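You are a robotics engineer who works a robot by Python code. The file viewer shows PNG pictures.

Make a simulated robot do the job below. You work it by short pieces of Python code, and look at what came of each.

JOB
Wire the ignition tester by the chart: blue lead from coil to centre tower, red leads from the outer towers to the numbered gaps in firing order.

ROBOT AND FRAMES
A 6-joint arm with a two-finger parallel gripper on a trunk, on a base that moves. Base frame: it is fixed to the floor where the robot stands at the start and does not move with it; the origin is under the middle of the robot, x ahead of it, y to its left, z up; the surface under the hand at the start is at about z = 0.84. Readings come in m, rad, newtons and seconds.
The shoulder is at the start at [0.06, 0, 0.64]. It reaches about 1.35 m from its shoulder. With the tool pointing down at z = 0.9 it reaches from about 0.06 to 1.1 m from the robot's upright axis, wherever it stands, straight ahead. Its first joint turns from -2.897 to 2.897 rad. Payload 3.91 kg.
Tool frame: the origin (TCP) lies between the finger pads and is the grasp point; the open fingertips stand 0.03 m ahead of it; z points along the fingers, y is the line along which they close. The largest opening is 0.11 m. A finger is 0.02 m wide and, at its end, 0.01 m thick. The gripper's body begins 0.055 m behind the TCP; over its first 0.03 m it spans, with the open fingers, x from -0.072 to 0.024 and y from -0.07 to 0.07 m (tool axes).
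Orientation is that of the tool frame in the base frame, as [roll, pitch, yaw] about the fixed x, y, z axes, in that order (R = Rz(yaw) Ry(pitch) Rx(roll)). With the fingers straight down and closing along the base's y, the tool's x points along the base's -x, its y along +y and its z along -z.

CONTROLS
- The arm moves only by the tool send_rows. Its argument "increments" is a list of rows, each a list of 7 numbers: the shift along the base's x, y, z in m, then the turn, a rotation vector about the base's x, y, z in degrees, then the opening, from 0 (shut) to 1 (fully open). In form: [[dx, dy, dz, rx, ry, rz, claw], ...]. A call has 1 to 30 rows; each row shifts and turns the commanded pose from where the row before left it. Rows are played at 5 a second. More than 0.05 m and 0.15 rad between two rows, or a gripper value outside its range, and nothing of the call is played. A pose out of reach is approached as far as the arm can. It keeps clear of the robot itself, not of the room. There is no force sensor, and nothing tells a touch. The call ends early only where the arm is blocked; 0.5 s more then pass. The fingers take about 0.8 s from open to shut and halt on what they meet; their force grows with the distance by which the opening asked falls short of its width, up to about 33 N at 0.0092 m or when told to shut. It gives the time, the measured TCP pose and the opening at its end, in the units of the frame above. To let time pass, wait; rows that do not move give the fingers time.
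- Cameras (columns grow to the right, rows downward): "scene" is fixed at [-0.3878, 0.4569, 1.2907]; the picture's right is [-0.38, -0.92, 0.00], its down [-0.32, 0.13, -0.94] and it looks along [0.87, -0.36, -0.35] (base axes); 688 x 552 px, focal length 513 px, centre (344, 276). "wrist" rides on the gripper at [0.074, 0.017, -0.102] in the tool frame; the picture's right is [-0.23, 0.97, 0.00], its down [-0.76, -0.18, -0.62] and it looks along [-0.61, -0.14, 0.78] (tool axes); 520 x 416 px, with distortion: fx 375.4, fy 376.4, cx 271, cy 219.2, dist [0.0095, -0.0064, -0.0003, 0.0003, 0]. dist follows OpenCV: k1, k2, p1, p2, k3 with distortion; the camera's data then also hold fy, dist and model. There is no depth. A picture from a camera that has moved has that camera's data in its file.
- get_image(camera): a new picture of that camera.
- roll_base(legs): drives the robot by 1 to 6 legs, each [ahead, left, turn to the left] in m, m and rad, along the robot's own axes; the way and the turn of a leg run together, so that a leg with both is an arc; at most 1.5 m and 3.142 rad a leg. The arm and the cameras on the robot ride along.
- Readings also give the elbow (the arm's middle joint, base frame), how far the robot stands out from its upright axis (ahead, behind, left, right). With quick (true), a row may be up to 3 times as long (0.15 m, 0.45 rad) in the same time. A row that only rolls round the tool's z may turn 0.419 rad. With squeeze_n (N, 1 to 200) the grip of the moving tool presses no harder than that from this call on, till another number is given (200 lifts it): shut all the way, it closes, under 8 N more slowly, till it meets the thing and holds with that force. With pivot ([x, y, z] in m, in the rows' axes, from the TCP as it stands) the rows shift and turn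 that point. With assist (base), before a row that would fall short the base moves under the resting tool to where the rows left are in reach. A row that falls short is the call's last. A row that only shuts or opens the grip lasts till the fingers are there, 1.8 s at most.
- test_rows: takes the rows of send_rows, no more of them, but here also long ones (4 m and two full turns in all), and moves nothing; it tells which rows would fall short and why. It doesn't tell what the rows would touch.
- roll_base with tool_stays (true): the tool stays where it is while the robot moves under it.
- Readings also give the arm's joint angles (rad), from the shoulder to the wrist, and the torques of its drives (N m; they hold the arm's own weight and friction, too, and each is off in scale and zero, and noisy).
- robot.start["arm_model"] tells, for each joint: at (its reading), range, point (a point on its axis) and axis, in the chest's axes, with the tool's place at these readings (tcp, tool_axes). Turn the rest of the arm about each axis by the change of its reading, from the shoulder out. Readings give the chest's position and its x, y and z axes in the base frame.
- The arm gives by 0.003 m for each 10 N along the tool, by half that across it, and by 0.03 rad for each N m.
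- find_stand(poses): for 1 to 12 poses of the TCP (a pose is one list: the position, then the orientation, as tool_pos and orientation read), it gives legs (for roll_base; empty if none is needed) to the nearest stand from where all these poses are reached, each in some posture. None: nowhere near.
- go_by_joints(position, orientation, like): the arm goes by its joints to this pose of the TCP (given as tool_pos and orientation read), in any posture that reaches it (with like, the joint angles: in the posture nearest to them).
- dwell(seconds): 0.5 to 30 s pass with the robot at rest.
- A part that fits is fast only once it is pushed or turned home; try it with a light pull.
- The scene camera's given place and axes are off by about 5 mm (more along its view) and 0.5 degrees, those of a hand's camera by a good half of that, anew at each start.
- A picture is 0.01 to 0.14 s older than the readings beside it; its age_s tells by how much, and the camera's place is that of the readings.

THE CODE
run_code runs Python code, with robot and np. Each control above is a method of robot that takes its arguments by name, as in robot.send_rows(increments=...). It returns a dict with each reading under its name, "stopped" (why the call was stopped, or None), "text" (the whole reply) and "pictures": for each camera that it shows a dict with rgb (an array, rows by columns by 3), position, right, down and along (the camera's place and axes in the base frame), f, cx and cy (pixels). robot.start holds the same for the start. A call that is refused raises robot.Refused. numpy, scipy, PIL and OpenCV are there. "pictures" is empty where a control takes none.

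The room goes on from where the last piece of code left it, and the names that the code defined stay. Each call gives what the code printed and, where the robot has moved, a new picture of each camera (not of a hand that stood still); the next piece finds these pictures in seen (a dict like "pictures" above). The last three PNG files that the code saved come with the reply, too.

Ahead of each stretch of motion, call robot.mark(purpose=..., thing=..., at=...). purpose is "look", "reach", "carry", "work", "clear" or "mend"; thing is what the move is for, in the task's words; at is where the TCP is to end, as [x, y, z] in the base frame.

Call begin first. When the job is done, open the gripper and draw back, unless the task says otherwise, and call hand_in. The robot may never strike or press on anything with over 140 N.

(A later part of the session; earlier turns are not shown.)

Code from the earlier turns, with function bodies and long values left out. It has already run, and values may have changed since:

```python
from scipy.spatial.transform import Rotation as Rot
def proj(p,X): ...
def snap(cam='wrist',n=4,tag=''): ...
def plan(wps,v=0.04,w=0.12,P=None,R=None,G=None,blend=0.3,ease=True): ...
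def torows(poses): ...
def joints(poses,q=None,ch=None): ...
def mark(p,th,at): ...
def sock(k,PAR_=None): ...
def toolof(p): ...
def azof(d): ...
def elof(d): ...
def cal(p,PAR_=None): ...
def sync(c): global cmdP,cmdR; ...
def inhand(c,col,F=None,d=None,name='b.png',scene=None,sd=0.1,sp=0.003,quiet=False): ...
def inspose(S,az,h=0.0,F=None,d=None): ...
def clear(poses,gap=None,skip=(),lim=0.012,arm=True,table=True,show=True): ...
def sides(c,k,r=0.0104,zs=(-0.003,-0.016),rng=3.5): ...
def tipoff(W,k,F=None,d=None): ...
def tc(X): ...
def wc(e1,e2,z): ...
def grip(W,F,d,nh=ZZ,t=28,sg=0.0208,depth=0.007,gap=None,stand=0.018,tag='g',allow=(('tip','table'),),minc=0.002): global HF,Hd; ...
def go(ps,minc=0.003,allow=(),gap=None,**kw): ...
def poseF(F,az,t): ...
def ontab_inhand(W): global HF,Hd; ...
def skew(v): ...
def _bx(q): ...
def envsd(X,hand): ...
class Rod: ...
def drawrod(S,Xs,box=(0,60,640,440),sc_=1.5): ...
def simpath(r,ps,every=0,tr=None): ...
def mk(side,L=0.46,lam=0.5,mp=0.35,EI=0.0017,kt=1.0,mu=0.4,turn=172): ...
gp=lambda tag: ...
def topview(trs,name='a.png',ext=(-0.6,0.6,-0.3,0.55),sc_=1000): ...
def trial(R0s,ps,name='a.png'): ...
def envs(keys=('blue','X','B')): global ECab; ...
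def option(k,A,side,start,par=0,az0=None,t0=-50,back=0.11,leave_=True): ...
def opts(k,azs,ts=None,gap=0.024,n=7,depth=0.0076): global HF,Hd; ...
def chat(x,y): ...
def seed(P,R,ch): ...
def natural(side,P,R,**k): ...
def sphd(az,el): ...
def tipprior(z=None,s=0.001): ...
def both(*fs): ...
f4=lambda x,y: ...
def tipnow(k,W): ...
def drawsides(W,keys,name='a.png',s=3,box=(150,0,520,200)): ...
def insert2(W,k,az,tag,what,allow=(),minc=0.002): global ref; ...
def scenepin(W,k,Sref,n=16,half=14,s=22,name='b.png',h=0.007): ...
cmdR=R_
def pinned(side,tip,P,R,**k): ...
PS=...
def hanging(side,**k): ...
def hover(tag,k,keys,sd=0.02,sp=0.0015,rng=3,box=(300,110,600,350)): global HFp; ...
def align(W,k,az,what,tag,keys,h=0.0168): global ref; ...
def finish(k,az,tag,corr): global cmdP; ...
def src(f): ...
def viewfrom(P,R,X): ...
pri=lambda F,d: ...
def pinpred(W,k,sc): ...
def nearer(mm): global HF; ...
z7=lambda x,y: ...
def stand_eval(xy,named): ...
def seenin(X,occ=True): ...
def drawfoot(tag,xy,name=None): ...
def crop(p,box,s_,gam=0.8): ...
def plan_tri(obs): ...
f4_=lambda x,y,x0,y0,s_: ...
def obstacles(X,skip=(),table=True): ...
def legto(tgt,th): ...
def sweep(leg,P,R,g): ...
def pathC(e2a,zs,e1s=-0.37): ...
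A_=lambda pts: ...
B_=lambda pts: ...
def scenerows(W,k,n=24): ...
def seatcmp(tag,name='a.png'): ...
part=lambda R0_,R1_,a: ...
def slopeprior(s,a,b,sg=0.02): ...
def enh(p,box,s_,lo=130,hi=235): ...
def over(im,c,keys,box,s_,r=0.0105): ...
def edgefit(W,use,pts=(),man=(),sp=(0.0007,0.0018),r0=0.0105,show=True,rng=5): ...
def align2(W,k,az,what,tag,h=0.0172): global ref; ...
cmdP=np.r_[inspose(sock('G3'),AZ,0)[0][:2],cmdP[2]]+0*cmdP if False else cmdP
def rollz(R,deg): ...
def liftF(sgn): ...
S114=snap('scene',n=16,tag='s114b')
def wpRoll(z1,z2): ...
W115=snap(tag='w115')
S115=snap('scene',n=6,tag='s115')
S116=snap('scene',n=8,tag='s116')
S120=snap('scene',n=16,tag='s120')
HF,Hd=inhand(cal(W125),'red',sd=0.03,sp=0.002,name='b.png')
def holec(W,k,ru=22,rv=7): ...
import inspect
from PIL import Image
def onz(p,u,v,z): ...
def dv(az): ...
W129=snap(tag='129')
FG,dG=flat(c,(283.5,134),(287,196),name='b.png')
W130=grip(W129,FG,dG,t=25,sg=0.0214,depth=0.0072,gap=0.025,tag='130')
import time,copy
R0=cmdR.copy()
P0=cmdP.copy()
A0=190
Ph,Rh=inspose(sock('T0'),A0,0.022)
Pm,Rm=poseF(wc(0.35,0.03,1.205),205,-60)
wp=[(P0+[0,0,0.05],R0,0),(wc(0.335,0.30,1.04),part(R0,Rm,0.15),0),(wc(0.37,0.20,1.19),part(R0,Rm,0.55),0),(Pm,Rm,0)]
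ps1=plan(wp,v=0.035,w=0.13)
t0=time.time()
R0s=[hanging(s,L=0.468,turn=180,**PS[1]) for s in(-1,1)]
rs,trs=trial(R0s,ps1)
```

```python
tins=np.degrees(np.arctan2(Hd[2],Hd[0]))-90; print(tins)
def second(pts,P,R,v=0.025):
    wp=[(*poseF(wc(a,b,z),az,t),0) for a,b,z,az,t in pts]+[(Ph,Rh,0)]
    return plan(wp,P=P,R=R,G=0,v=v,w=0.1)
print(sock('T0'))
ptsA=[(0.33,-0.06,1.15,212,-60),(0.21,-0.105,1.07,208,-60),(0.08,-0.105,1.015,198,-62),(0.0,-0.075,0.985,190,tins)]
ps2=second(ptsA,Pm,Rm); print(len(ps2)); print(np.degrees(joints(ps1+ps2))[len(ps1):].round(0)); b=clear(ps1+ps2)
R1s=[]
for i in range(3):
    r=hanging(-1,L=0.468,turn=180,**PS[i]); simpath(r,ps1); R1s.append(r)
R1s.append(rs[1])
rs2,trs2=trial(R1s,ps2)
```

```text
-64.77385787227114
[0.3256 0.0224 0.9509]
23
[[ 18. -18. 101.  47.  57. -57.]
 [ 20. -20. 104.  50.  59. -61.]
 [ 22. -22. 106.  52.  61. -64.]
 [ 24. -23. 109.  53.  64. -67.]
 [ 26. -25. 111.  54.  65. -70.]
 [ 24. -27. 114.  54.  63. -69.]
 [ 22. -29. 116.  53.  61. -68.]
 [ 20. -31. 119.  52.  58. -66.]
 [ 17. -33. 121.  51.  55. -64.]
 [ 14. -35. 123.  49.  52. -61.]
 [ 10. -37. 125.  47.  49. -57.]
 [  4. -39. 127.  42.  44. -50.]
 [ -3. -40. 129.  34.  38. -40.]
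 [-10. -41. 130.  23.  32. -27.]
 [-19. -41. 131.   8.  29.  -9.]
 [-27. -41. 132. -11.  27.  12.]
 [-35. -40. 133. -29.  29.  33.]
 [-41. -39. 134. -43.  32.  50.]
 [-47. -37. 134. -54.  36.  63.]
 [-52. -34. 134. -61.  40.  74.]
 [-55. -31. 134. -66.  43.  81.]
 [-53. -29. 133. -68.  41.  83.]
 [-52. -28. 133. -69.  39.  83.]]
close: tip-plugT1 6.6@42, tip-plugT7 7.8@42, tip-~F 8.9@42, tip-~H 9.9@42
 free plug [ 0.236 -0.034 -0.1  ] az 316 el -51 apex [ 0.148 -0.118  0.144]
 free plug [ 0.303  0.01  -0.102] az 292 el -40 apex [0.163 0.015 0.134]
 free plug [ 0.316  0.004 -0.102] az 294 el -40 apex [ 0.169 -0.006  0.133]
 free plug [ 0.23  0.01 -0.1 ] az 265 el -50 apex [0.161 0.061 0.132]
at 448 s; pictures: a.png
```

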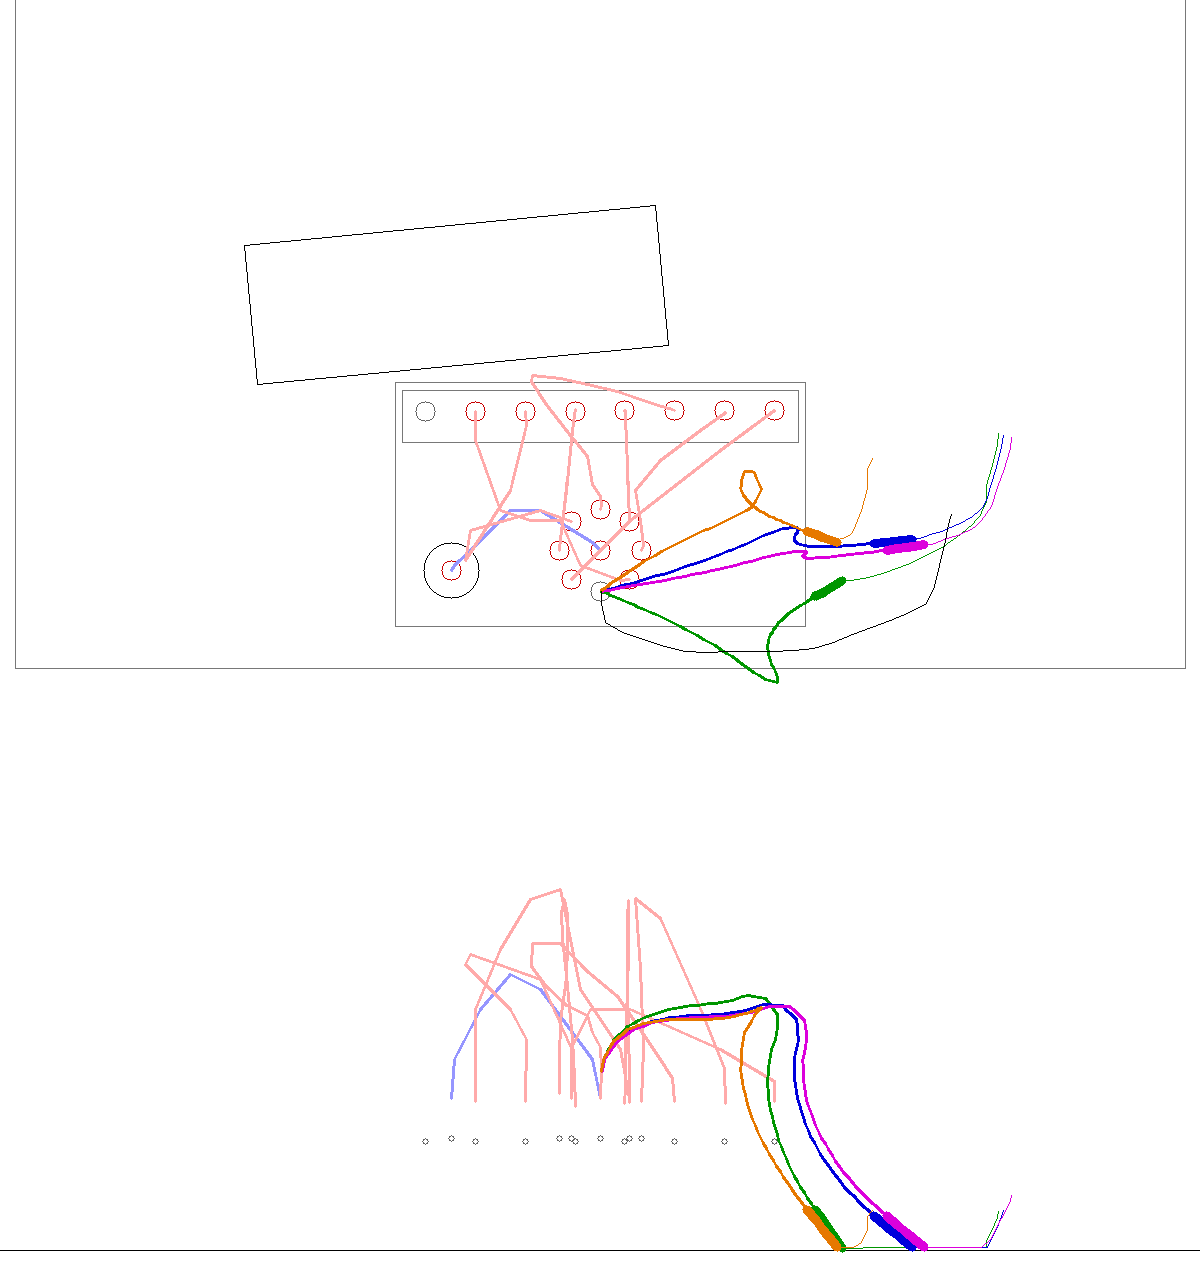

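```python
Pm,Rm=poseF(wc(0.35,0.03,1.205),198,-60)
wp=[(P0+[0,0,0.05],R0,0),(wc(0.335,0.30,1.04),part(R0,Rm,0.15),0),(wc(0.37,0.20,1.19),part(R0,Rm,0.55),0),(Pm,Rm,0)]
ps1=plan(wp,v=0.032,w=0.125)
print(len(ps1)); print(np.degrees(joints(ps1))[::3].round(0))
mark('carry','last red lead to the yellow tower',inspose(sock('T0'),A0,0)[0])
r=go(ps1)
W131=snap(tag='131'); S131=snap('scene',n=1)
print(inhand(cal(W131),'red',HF,Hd,sd=0.04,sp=0.0015,name=None) if False else '')
```

```text
21
[[-13.  23.  82. -26.  72. -94.]
 [-10.  20.  75. -20.  77. -94.]
 [ -6.  17.  71. -10.  80. -89.]
 [ -1.  12.  72.   2.  78. -79.]
 [  4.   6.  74.  13.  73. -69.]
 [  8.  -4.  86.  24.  63. -60.]
 [ 13. -14.  97.  35.  54. -51.]]
close: 
t 453.4 stopped None pos [ 0.4685 -0.3002  1.2322] err mm [-1.6  0.7 -0.2] rot err deg [-0.11  0.28 -0.  ] gap 0.0156 q [ 15. -19. 101.  39.  50. -46.]
at 454 s; pictures: scene, wrist
```

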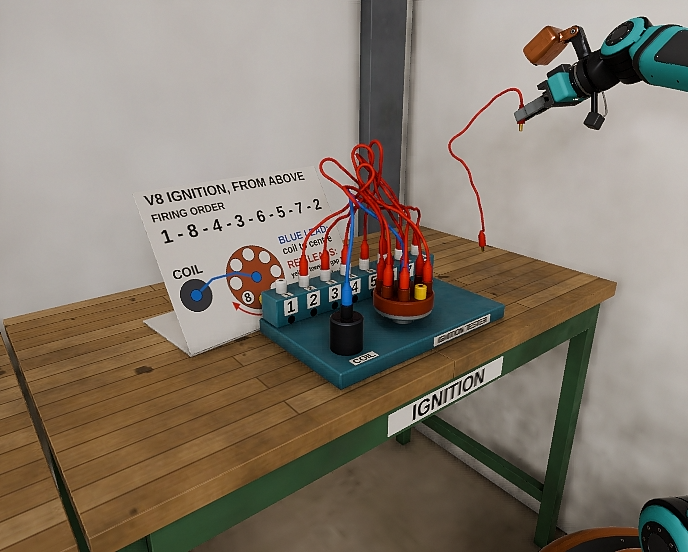

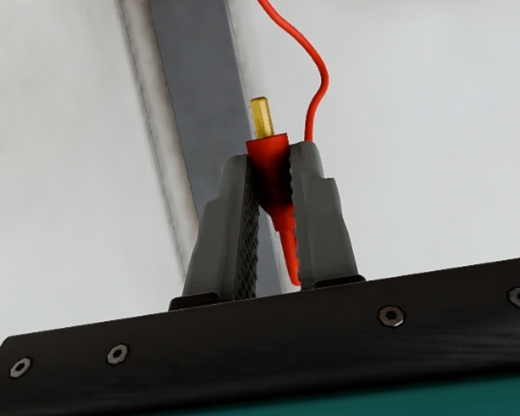

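```python
import cv2
RR={}
for s in(-1,1):
    r=hanging(s,L=0.468,turn=180,**PS[1]) if False else copy.deepcopy(R0s[0 if s<0 else 1]); simpath(r,ps1); RR[s]=r; r.say()
def ov(p,name=None,s=2):
    c=cal(p); im=cv2.resize(p['rgb'],None,fx=s,fy=s,interpolation=cv2.INTER_CUBIC)
    for k,col in((-1,(0,200,0)),(1,(0,0,255))):
        uv=proj(c,RR[k].X); cv2.polylines(im,[np.round((uv+0.5)*s).astype(np.int32)],False,col,1)
    return im
a=ov(S131)[0:600,760:1376]; b=ov(W131)[:600]
Image.fromarray(np.hstack([a,b])).save('/tmp/a.png')
Image.fromarray(np.hstack([W115['rgb'],W131['rgb']])).save('/tmp/b.png')
```

```text
free plug [ 0.412  0.109 -0.061] az 196 el -87 apex [0.364 0.056 0.321]
 free plug [ 0.284  0.104 -0.06 ] az 232 el -87 apex [0.334 0.054 0.321]
at 454 s; pictures: a.png, b.png
```

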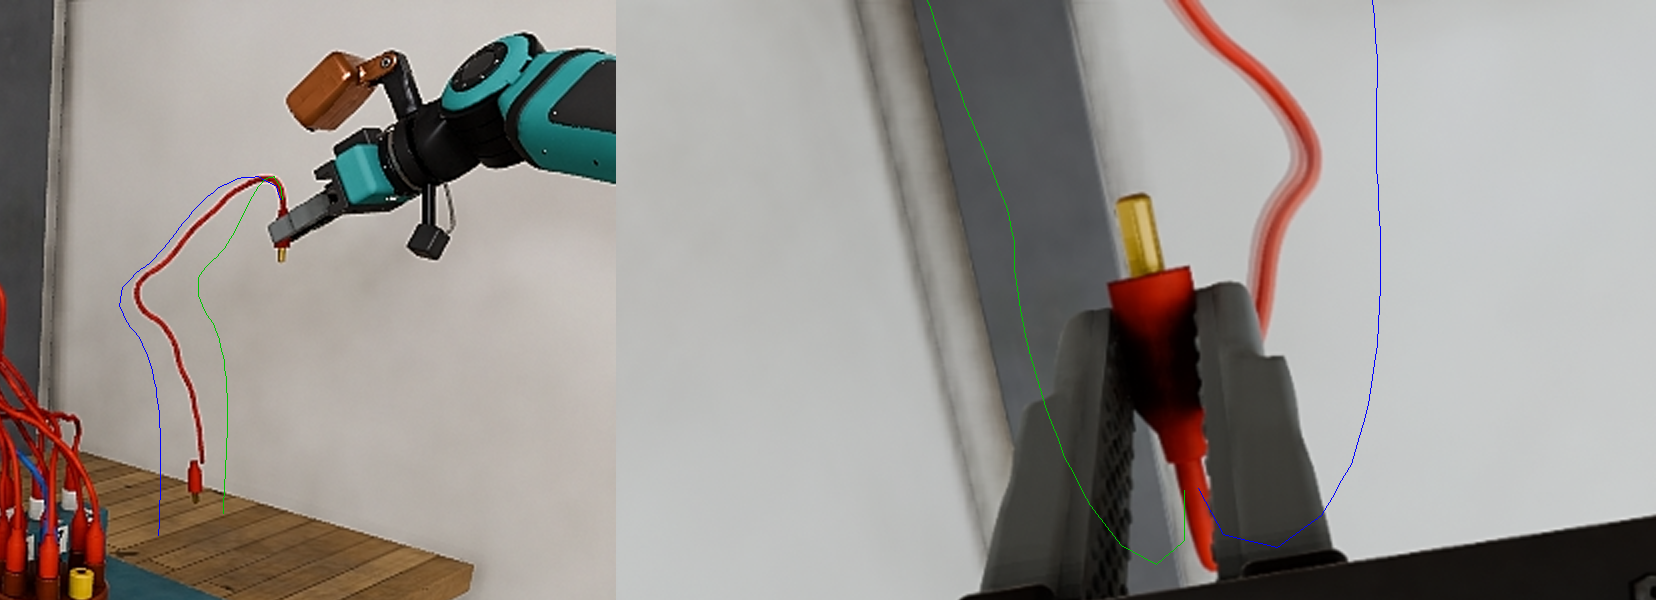

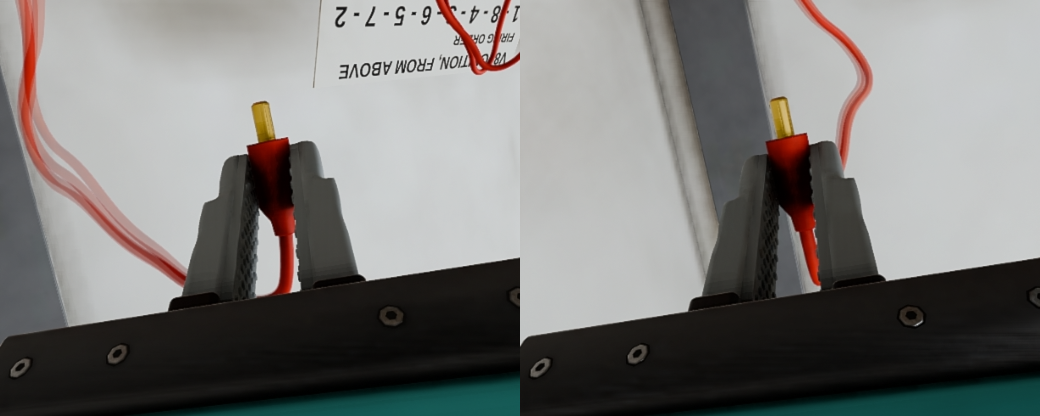

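```python
def rolled(ps,rho):
    out=[]
    for P,R,g in ps:
        F=P+R@HF; d=R@Hd; R2=Rot.from_rotvec(d*np.radians(rho)).as_matrix()@R
        out.append((F-R2@HF,R2,g))
    return out
RH={}
for rho in(-75,-50,50,75):
    r=copy.deepcopy(RR[1]); simpath(r,[rolled([(cmdP,cmdR,0)],a)[0] for a in np.linspace(0,rho,7)[1:]]); r.settle(20); RH[rho]=r; r.say(str(rho))
def ov(p,rods,s=2):
    c=cal(p); im=cv2.resize(p['rgb'],None,fx=s,fy=s,interpolation=cv2.INTER_CUBIC)
    for r,col in zip(rods,[(0,200,0),(0,0,255),(220,0,220),(230,160,0),(0,200,200)]):
        uv=proj(c,r.X); cv2.polylines(im,[np.round((uv+0.5)*s).astype(np.int32)],False,col,1)
    return im
W131=snap(n=8); S131=snap('scene',n=4)
a=ov(S131,RH.values())[0:600,760:1376]; b=ov(W131,RH.values())[:600]
Image.fromarray(np.hstack([a,b])).save('/tmp/a.png')
```

```text
-75 free plug [ 0.249  0.034 -0.061] az 250 el -87 apex [0.325 0.038 0.322]
-50 free plug [ 0.255  0.064 -0.061] az 228 el -87 apex [0.327 0.045 0.321]
50 free plug [ 0.313  0.122 -0.059] az 186 el -87 apex [0.342 0.059 0.321]
75 free plug [ 0.334  0.127 -0.059] az 186 el -87 apex [0.347 0.06  0.321]
at 455 s; pictures: a.png
```

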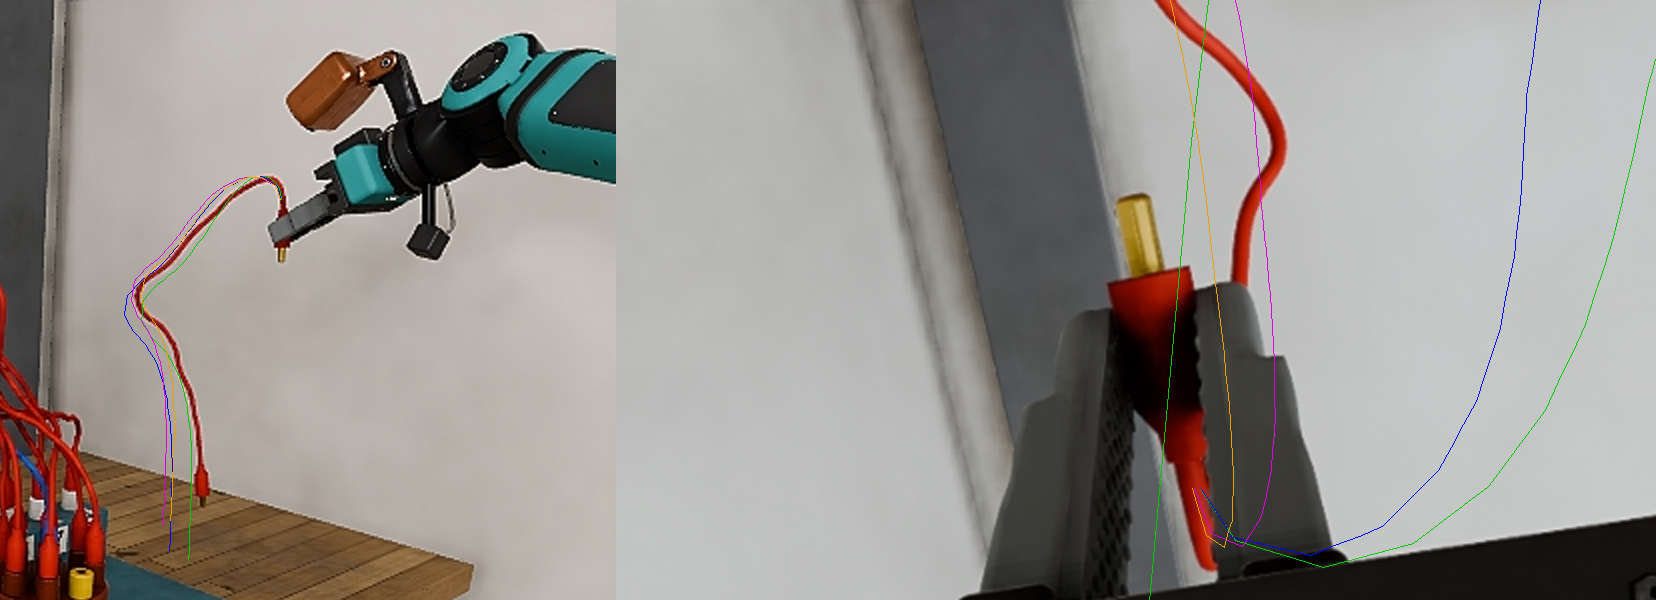

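```python
sync(cal(W131))
HF,Hd=inhand(cal(W131),'red',HF,Hd,sd=0.01,sp=0.0005,name=None) if False else (HF,Hd)
Ph,Rh=inspose(sock('T0'),A0,0.022)
ptsA=[(0.33,-0.06,1.14,204,-60),(0.21,-0.105,1.06,204,-60),(0.08,-0.105,1.01,197,-62),(0.0,-0.075,0.985,190,tins)]
ps2=second(ptsA,cmdP,cmdR); print(len(ps2)); print(np.degrees(joints(ps2))[::2].round(0)); b=clear(ps2)
R1s=[]
for i in range(3):
    for rho in(75,):
        r=mk(1,L=0.455,turn=180,**PS[i]); r.Fd=(HF.copy(),Hd.copy()); P_,R_,_=rolled([(cmdP,cmdR,0)],rho)[0]
        r=copy.deepcopy(RH[75]); r.mu=PS[i]['mu']; R1s.append(r)
print([k for k in vars(R1s[0])])
rs2,trs2=trial(R1s,rolled(ps2,75))
```

```text
sync [-1.5  0.5 -0.3] [-0.09  0.24 -0.14]
23
[[ 15. -20. 102.  40.  50. -48.]
 [ 19. -23. 108.  45.  53. -55.]
 [ 22. -26. 113.  50.  56. -62.]
 [ 19. -30. 118.  49.  53. -60.]
 [ 14. -34. 122.  46.  49. -57.]
 [  8. -37. 126.  42.  44. -51.]
 [ -5. -40. 129.  29.  35. -34.]
 [-20. -41. 132.   2.  28.  -2.]
 [-35. -40. 134. -31.  29.  35.]
 [-47. -36. 134. -54.  36.  64.]
 [-54. -31. 134. -66.  42.  80.]
 [-51. -28. 133. -68.  39.  83.]]
close: tip-plugT1 6.6@22, tip-plugT7 7.8@22, tip-~F 8.9@22, tip-~H 9.9@22
['l', 'mu', 'mp', 'side', 'Rr', 'Q', 'K', 'prev', 'link', 'off', 'rad', 'm', 'mask', 'Fd', 'p0', 'R0', 'hand', 'Rs', 'N', 'X']
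 free plug [ 0.231  0.012 -0.101] az 265 el -47 apex [0.126 0.074 0.134]
 free plug [ 0.269  0.045 -0.102] az 284 el -40 apex [0.142 0.058 0.13 ]
 free plug [ 0.287  0.051 -0.101] az 300 el -42 apex [ 0.189 -0.009  0.133]
at 455 s; pictures: a.png
```

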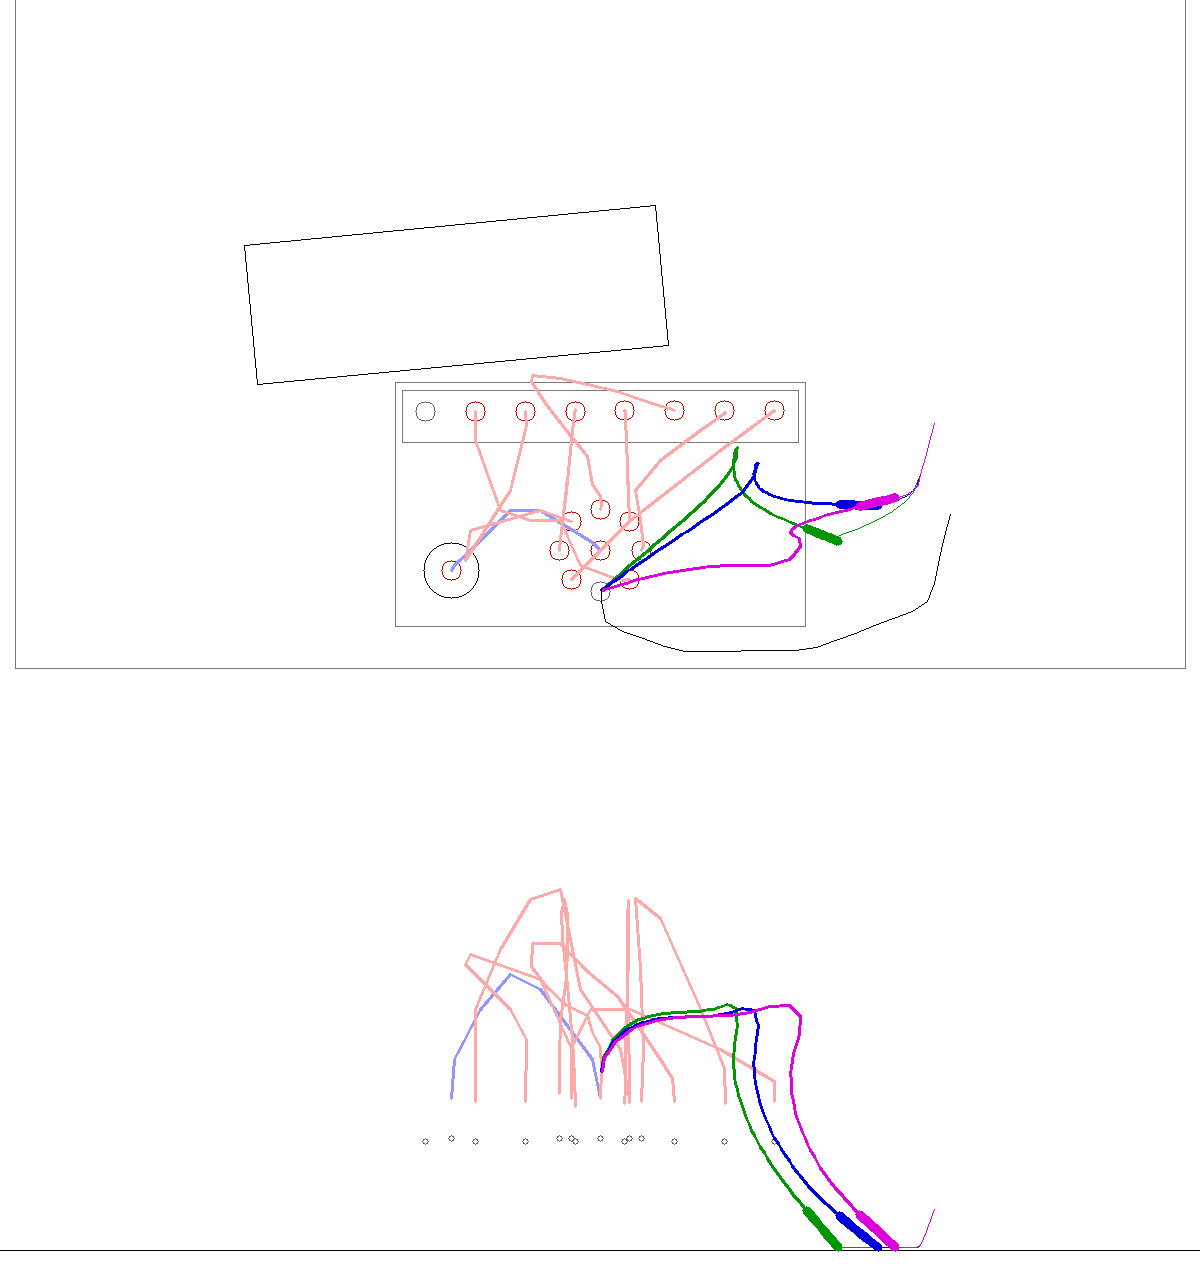

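```python
ptsA=[(0.335,-0.08,1.16,202,-60),(0.21,-0.115,1.06,203,-60),(0.08,-0.105,1.01,197,-62),(0.0,-0.072,0.983,190,tins)]
ps2=second(ptsA,cmdP,cmdR); print(len(ps2)); print(np.degrees(joints(ps2))[::2].round(0))
print(robot.test_rows(increments=torows(ps2))['text'][:400])
r=go(ps2)
W132=snap(n=8,tag='132'); S132=snap('scene',n=8)
drawsides(W132,['T0','T1','T7'])
```

```text
23
[[ 15. -20. 102.  40.  51. -47.]
 [ 20. -24. 107.  44.  54. -53.]
 [ 24. -27. 111.  48.  58. -59.]
 [ 22. -31. 116.  48.  55. -59.]
 [ 16. -35. 121.  46.  51. -56.]
 [ 10. -38. 126.  42.  46. -51.]
 [ -2. -40. 129.  31.  37. -37.]
 [-18. -41. 132.   6.  29.  -6.]
 [-33. -40. 133. -27.  29.  31.]
 [-45. -37. 134. -52.  35.  61.]
 [-54. -31. 134. -65.  42.  79.]
 [-51. -28. 133. -68.  39.  83.]]
every row is in reach
close: tip-plugT1 6.6@22, tip-plugT7 7.8@22, tip-~F 8.9@22, tip-~H 9.9@22
t 460.3 stopped None pos [0.3039 0.017  0.9973] err mm [ 2.  -1.2 -1.1] rot err deg [ 0.03 -0.02 -0.01] gap 0.0156 q [-52. -28. 133. -69.  39.  84.]
at 461 s; pictures: scene, wrist, a.png
```

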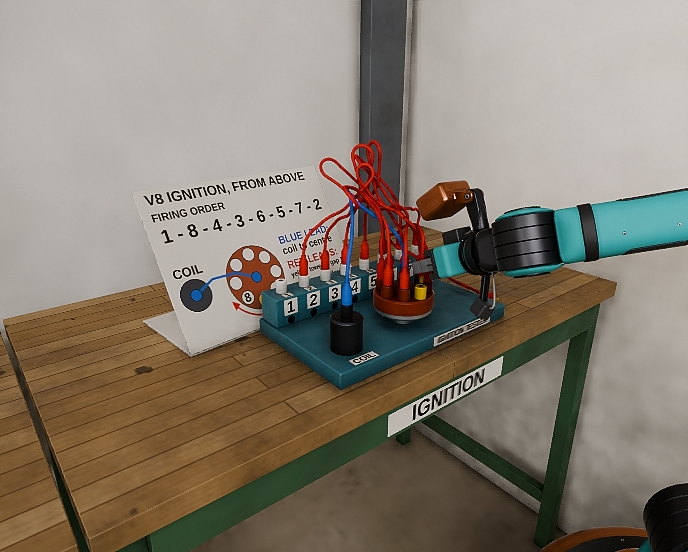

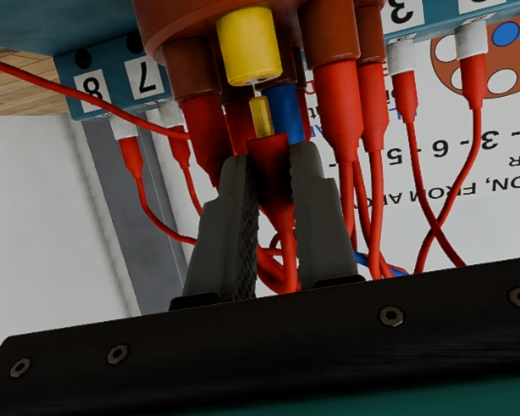

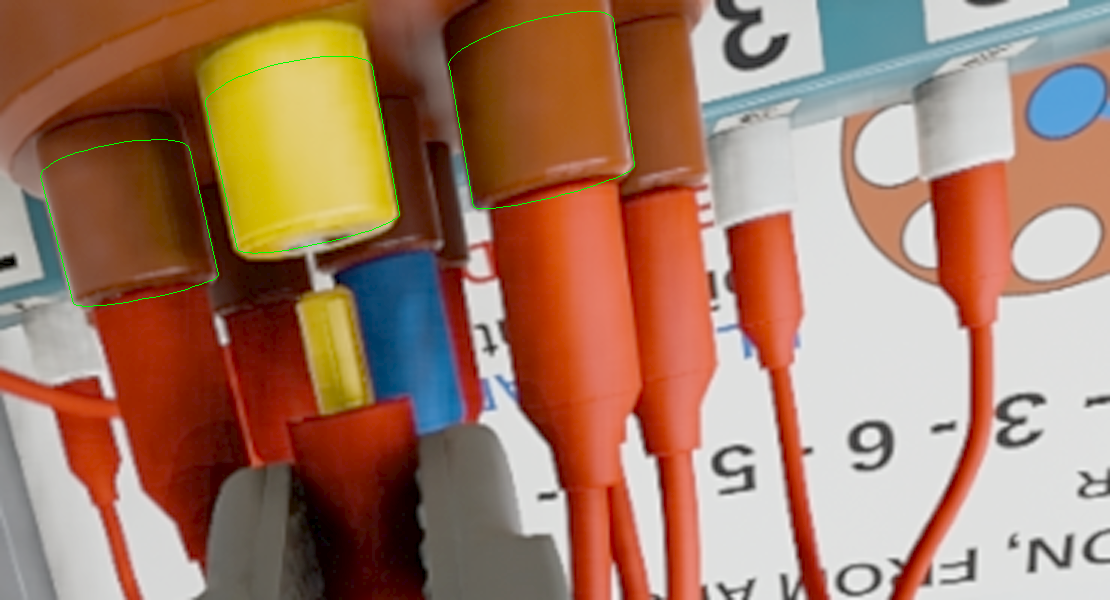

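```python
Image.fromarray(np.array(crop(S132,(380,225,520,330),8,0.8))).save('/tmp/b.png')
Image.fromarray(np.array(crop(W132,(150,0,400,170),4,0.6))).save('/tmp/a.png')
```

```text
at 461 s; pictures: b.png, a.png
```

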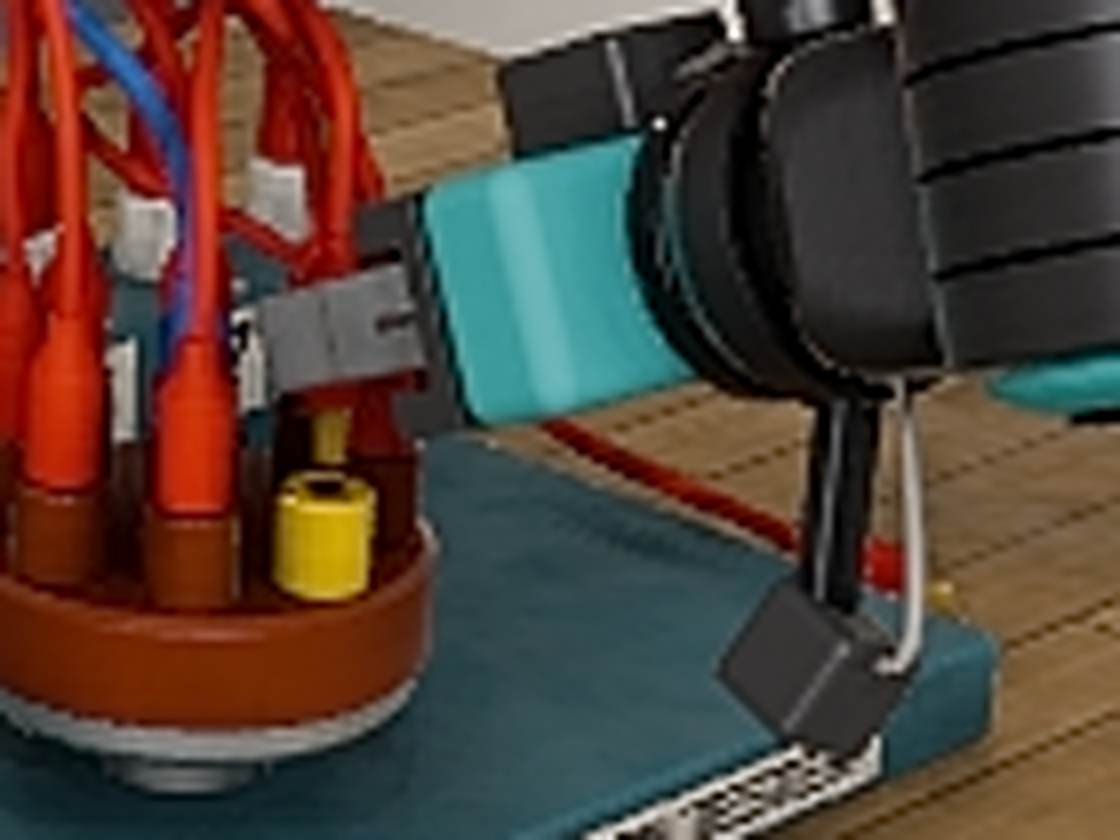

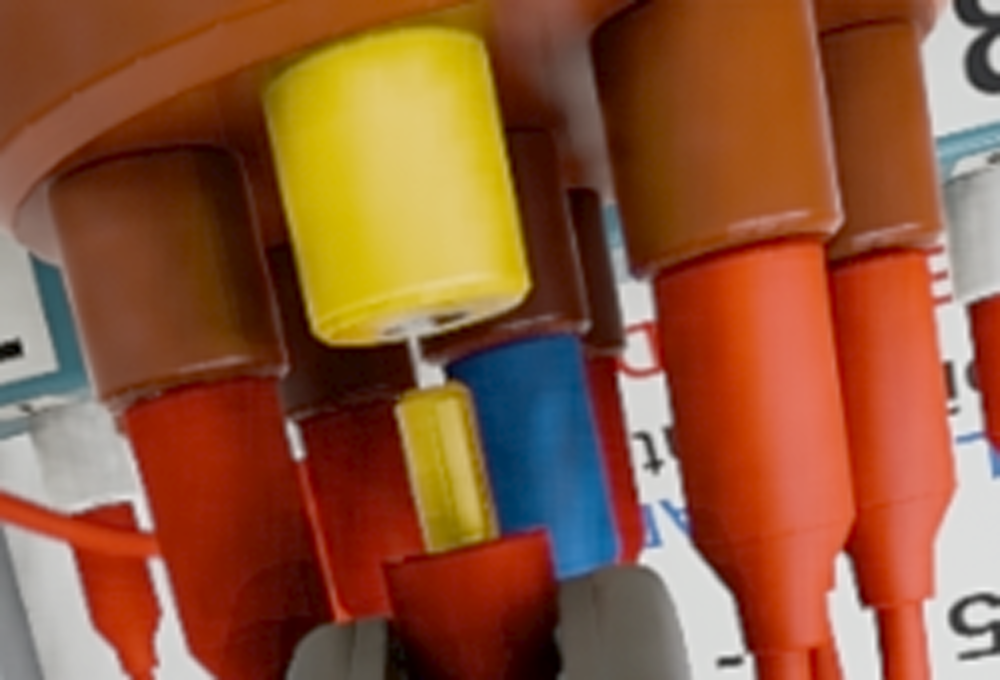

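```python
c=cal(W132)
for k in ['T0','T1','T7','T2']: print(k,[None if x is None else (x[0].round(1),round(x[1],2),x[2],round(x[3],2)) for x in sides(c,k)])
print(proj(c,sock('T0')))
edgefit(W132,use=[('T0',0),('T0',1),('T1',0),('T1',1),('T7',0),('T7',1)],pts=[('T0',255.7,79.5,0.7)],rng=3)
HF0,Hd0=HF.copy(),Hd.copy()
f_,d_=inhand(cal(W131),'red',HF,Hd,sd=0.02,sp=0.0008,name='b.png')
tipoff(W132,'T0'); tipoff(W132,'T0',f_,d_)
drawsides(W132,['T0','T1','T7'],box=(150,0,400,170),s=4)
```

```text
T0 [(array([277.3,  46.5]), np.float64(-0.71), np.int64(16), np.float64(0.72)), (array([222.7,  58.8]), np.float64(0.6), np.int64(16), np.float64(0.52))]
T1 [(array([356.9,  30.6]), np.float64(-0.49), np.int64(16), np.float64(0.39)), (array([302.5,  45.1]), np.float64(0.55), np.int64(16), np.float64(0.15))]
T7 [None, (array([168.3,  80.7]), np.float64(0.47), np.int64(13), np.float64(0.27))]
T2 [(array([382.6,  32.3]), np.float64(-0.99), np.int64(11), np.float64(0.47)), None]
[[256.1387  79.5571]]
T0/0 -0.07 g0.7; T0/1 -0.03 g0.5; T1/0 0.01 g0.4; T1/1 -0.04 g0.1; T7/1 0.02 g0.2; T0 [-0.2  0.1] 
 [ 0.22  0.01 -0.04 -0.02  0.07  0.09 10.45] +- [0.26 0.32 0.32]
plug F [ 0.4894 -0.2937  1.2045] d [-0.0799 -0.0251 -0.9965] az -162.5 el -85.2 n 131 rms 0.18 {}
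in hand F [ 0.0129 -0.      0.0328] d [0.9029 0.0008 0.4298] angle 25.5 tip [0.0263 0.     0.0392]
T0 tip - hole mm [ 1.8 -0.5  6.5] face z 21.4 axis [ 0.001  0.    -1.   ]
T0 tip - hole mm [ 2.1 -0.5  6.4] face z 21.3 axis [ 0.005 -0.    -1.   ]
at 461 s; pictures: b.png, a.png
```

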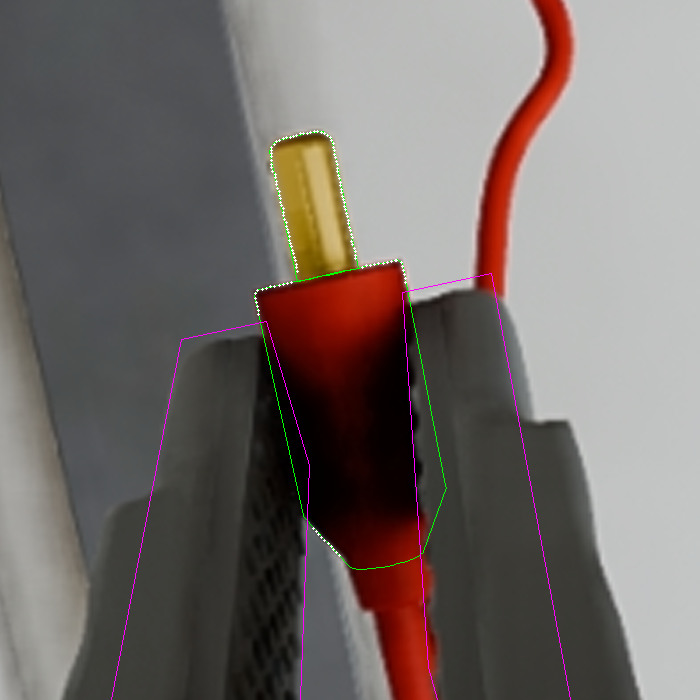

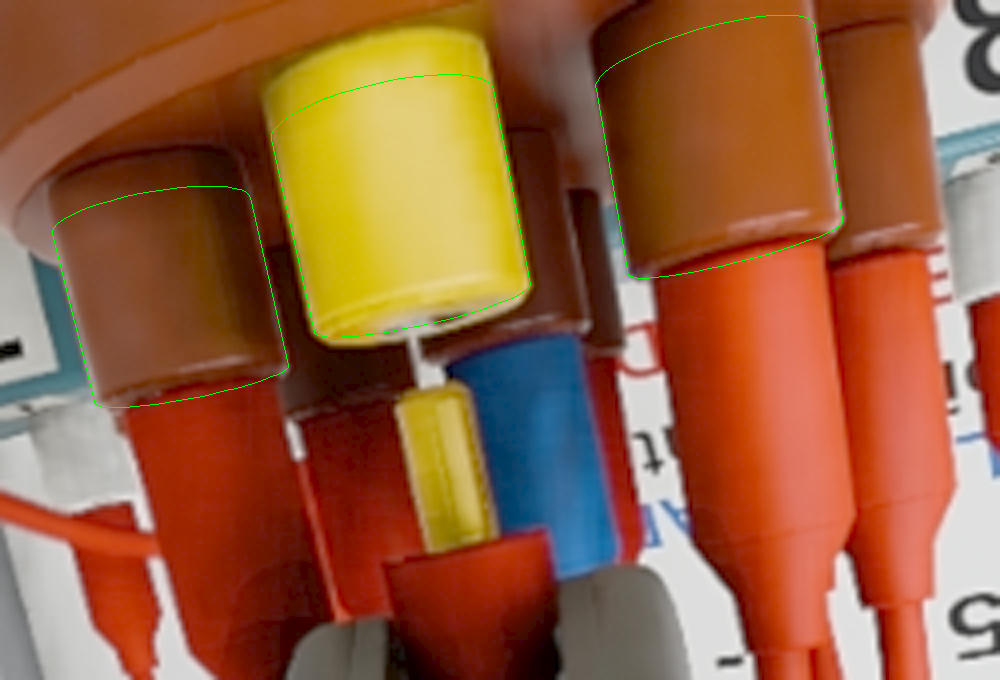

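```python
HF,Hd=f_.copy(),d_.copy()
nearer(0.45); tipoff(W132,'T0')
Sx=scenerows(W132,'T0')
```

```text
T0 tip - hole mm [ 1.6 -0.5  6.4] face z 21.3 axis [ 0.005 -0.    -1.   ]
[[420.61, 275.65], [420.46, 278.32], [420.33, 280.44], [420.3, 285.21], [420.0, 290.47]]
     [414 415 416 417 418 419 420 421 422 423 424 425 426]
275 [14  1  3  8 15 24 26 26 26 23 21 14 20] [ 5 12 24 34 40 40 39 36 32]
276 [10  3  6 18 21 19 36 46 42 61 14 21 16] [ 8 14 22 28 46 52 50 42 24]
277 [17  2  3  3  4 32 57 63 64 45 15 19 18] [ 5  5  6 36 54 62 58 48 24]
278 [10  2  3  4  3 35 66 65 64 45 16 17 20] [ 4  6  5 40 60 70 64 50 26]
279 [ 7  2  3  3  3 33 77 67 71 27 16 20 22] [ 5  5  4 40 66 74 66 38 27]
280 [ 4  2  3  3  2 33 79 75 74 32 19 22 22] [ 4  5  4 41 68 77 67 42 29]
281 [ 2  2  2  3  2 36 81 73 76 11 10 21 23] [ 4  5  4 42 64 74 63 18 17]
282 [ 2  2  2  2  2 30 62 81 85 22  4  7  7] [ 4  4  4 38 56 62 54 28  8]
283 [ 2  2  2  2  4  6  7 16  7  5  6 10 10] [ 3  4  8 10 12 22 12  8 10]
284 [  2   2  35  54  97 100  90  83  83  19  18   6   7] [36 45 48 48 48 48 46 26 24]
285 [ 2 33 88 74 26  5  5  4 16 75 87 52  7] [58 64 33  9  8  8 22 57 60]
286 [ 4 35 32 80 53 14  6  6 21 56 72 70 81] [40 88 64 20 10 10 28 68 85]
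287 [ 31 125 188 101 102  71  68  67  62  59  99 105 109] [110 118 112  85  82  80  76  72 113]
288 [ 21  82 106 143 174 181 181 175 173 166 158 151  78] [122 138 143 142 142 144 146 146 141]
289 [ 33  85 100 117 123 136 141 150 150 147 143 129  94] [118 138 144 158 163 166 168 164 152]
at 461 s; pictures: b.png
```

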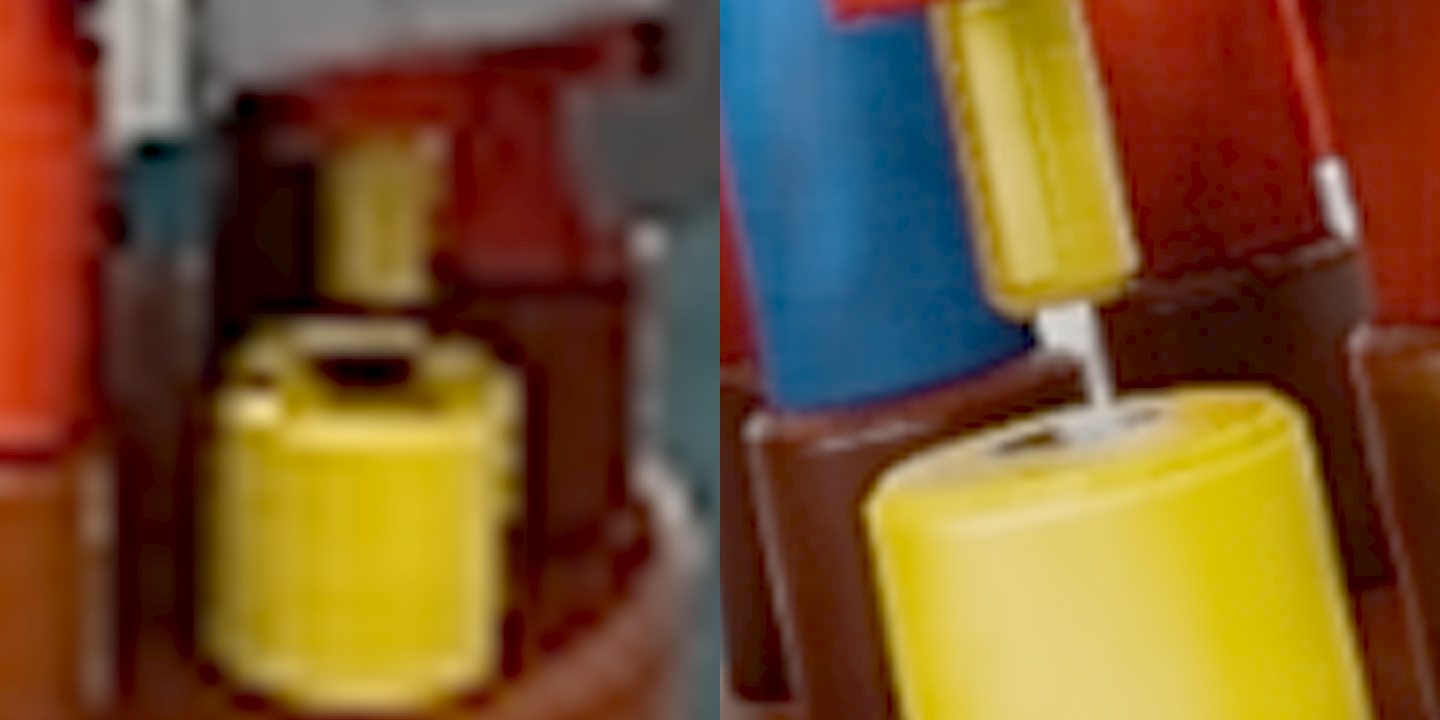

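```python
nearer(0.2)
W133=align2(W132,'T0',A0,'plug of the last red lead into the yellow tower','133')
c=cal(W133); print(proj(c,sock('T0')))
edgefit(W133,use=[('T0',0),('T0',1),('T1',0),('T1',1),('T7',0),('T7',1)],rng=3)
tipoff(W133,'T0'); Sx=scenerows(W133,'T0')
drawsides(W133,['T0','T1','T7'],box=(150,0,400,170),s=4)
```

```text
sync [ 1.8 -0.4 -0.7] [ 0.02 -0.06 -0.06]
close: tip-plugT1 5.4@1, tip-plugT7 6.9@0, tip-~F 8.7@0, tip-~H 9.7@1
t 461.7 stopped None pos [0.3005 0.0188 0.9924] err mm [-2.   0.5 -1.3] rot err deg [ 0.   -0.26 -0.01] gap 0.0156 q [-52. -28. 133. -70.  40.  85.]
[[255.4075  93.5513]]
T0/0 -0.10 g0.7; T0/1 -0.01 g0.5; T1/0 0.02 g0.5; T1/1 -0.11 g0.1; T7/0 0.13 g0.1; T7/1 0.07 g0.3; 
 [ 0.08 -0.09  0.34 -0.14 -0.36  0.01 10.47] +- [0.29 0.68 0.34]
T0 tip - hole mm [-1.   0.5  1.8] face z 16.7 axis [ 0.005  0.    -1.   ]
[[420.73, 278.69], [420.57, 281.35], [420.45, 283.47], [420.3, 285.21], [420.0, 290.47]]
     [414 415 416 417 418 419 420 421 422 423 424 425 426]
278 [ 7  3  4  7 22 26 26 25 29 32 32 21 15] [ 7 12 24 32 39 38 44 42 38]
279 [ 6  3  4  4  6 15 45 41 39 20 16 19 17] [ 6  8 10 23 44 48 46 31 26]
280 [ 4  4  5  4  4 18 64 44 54 21 15 21 18] [ 6  7  6 24 48 54 48 29 24]
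281 [ 3  3  4  4  4 20 63 55 58 15  9 17 18] [ 6  6  6 26 53 60 51 21 16]
282 [ 3  2  3  4  3 23 67 55 67 15  7 14 16] [ 4  6  6 30 56 63 53 20 12]
283 [ 2  2  2  3  4 20 71 61 69 13  5  8  9] [ 4  5  8 26 58 65 56 18  9]
284 [ 2  2 30 47 88 24 65 68 60 17 13  6  7] [32 39 41 30 56 62 55 23 18]
285 [ 2 30 75 65 24  5 52 65 53 47 62 38  7] [49 54 30  8 48 54 53 49 46]
286 [ 6 37 25 67 47 10  6  8  9 38 48 46 84] [32 72 56 14 10 13 14 47 58]
287 [ 31 103 119  59  87  57  56  54  54  49  74  60 104] [ 94  72 101  70  68  66  65  60  88]
288 [ 22  88 118 151 167 170 166 164 161 159 157 153  83] [114 128 136 138 137 138 137 136 130]
289 [ 34  87 105 121 123 136 140 147 148 142 138 125  94] [119 138 144 156 160 162 162 159 146]
at 462 s; pictures: scene, wrist, b.png, a.png
```

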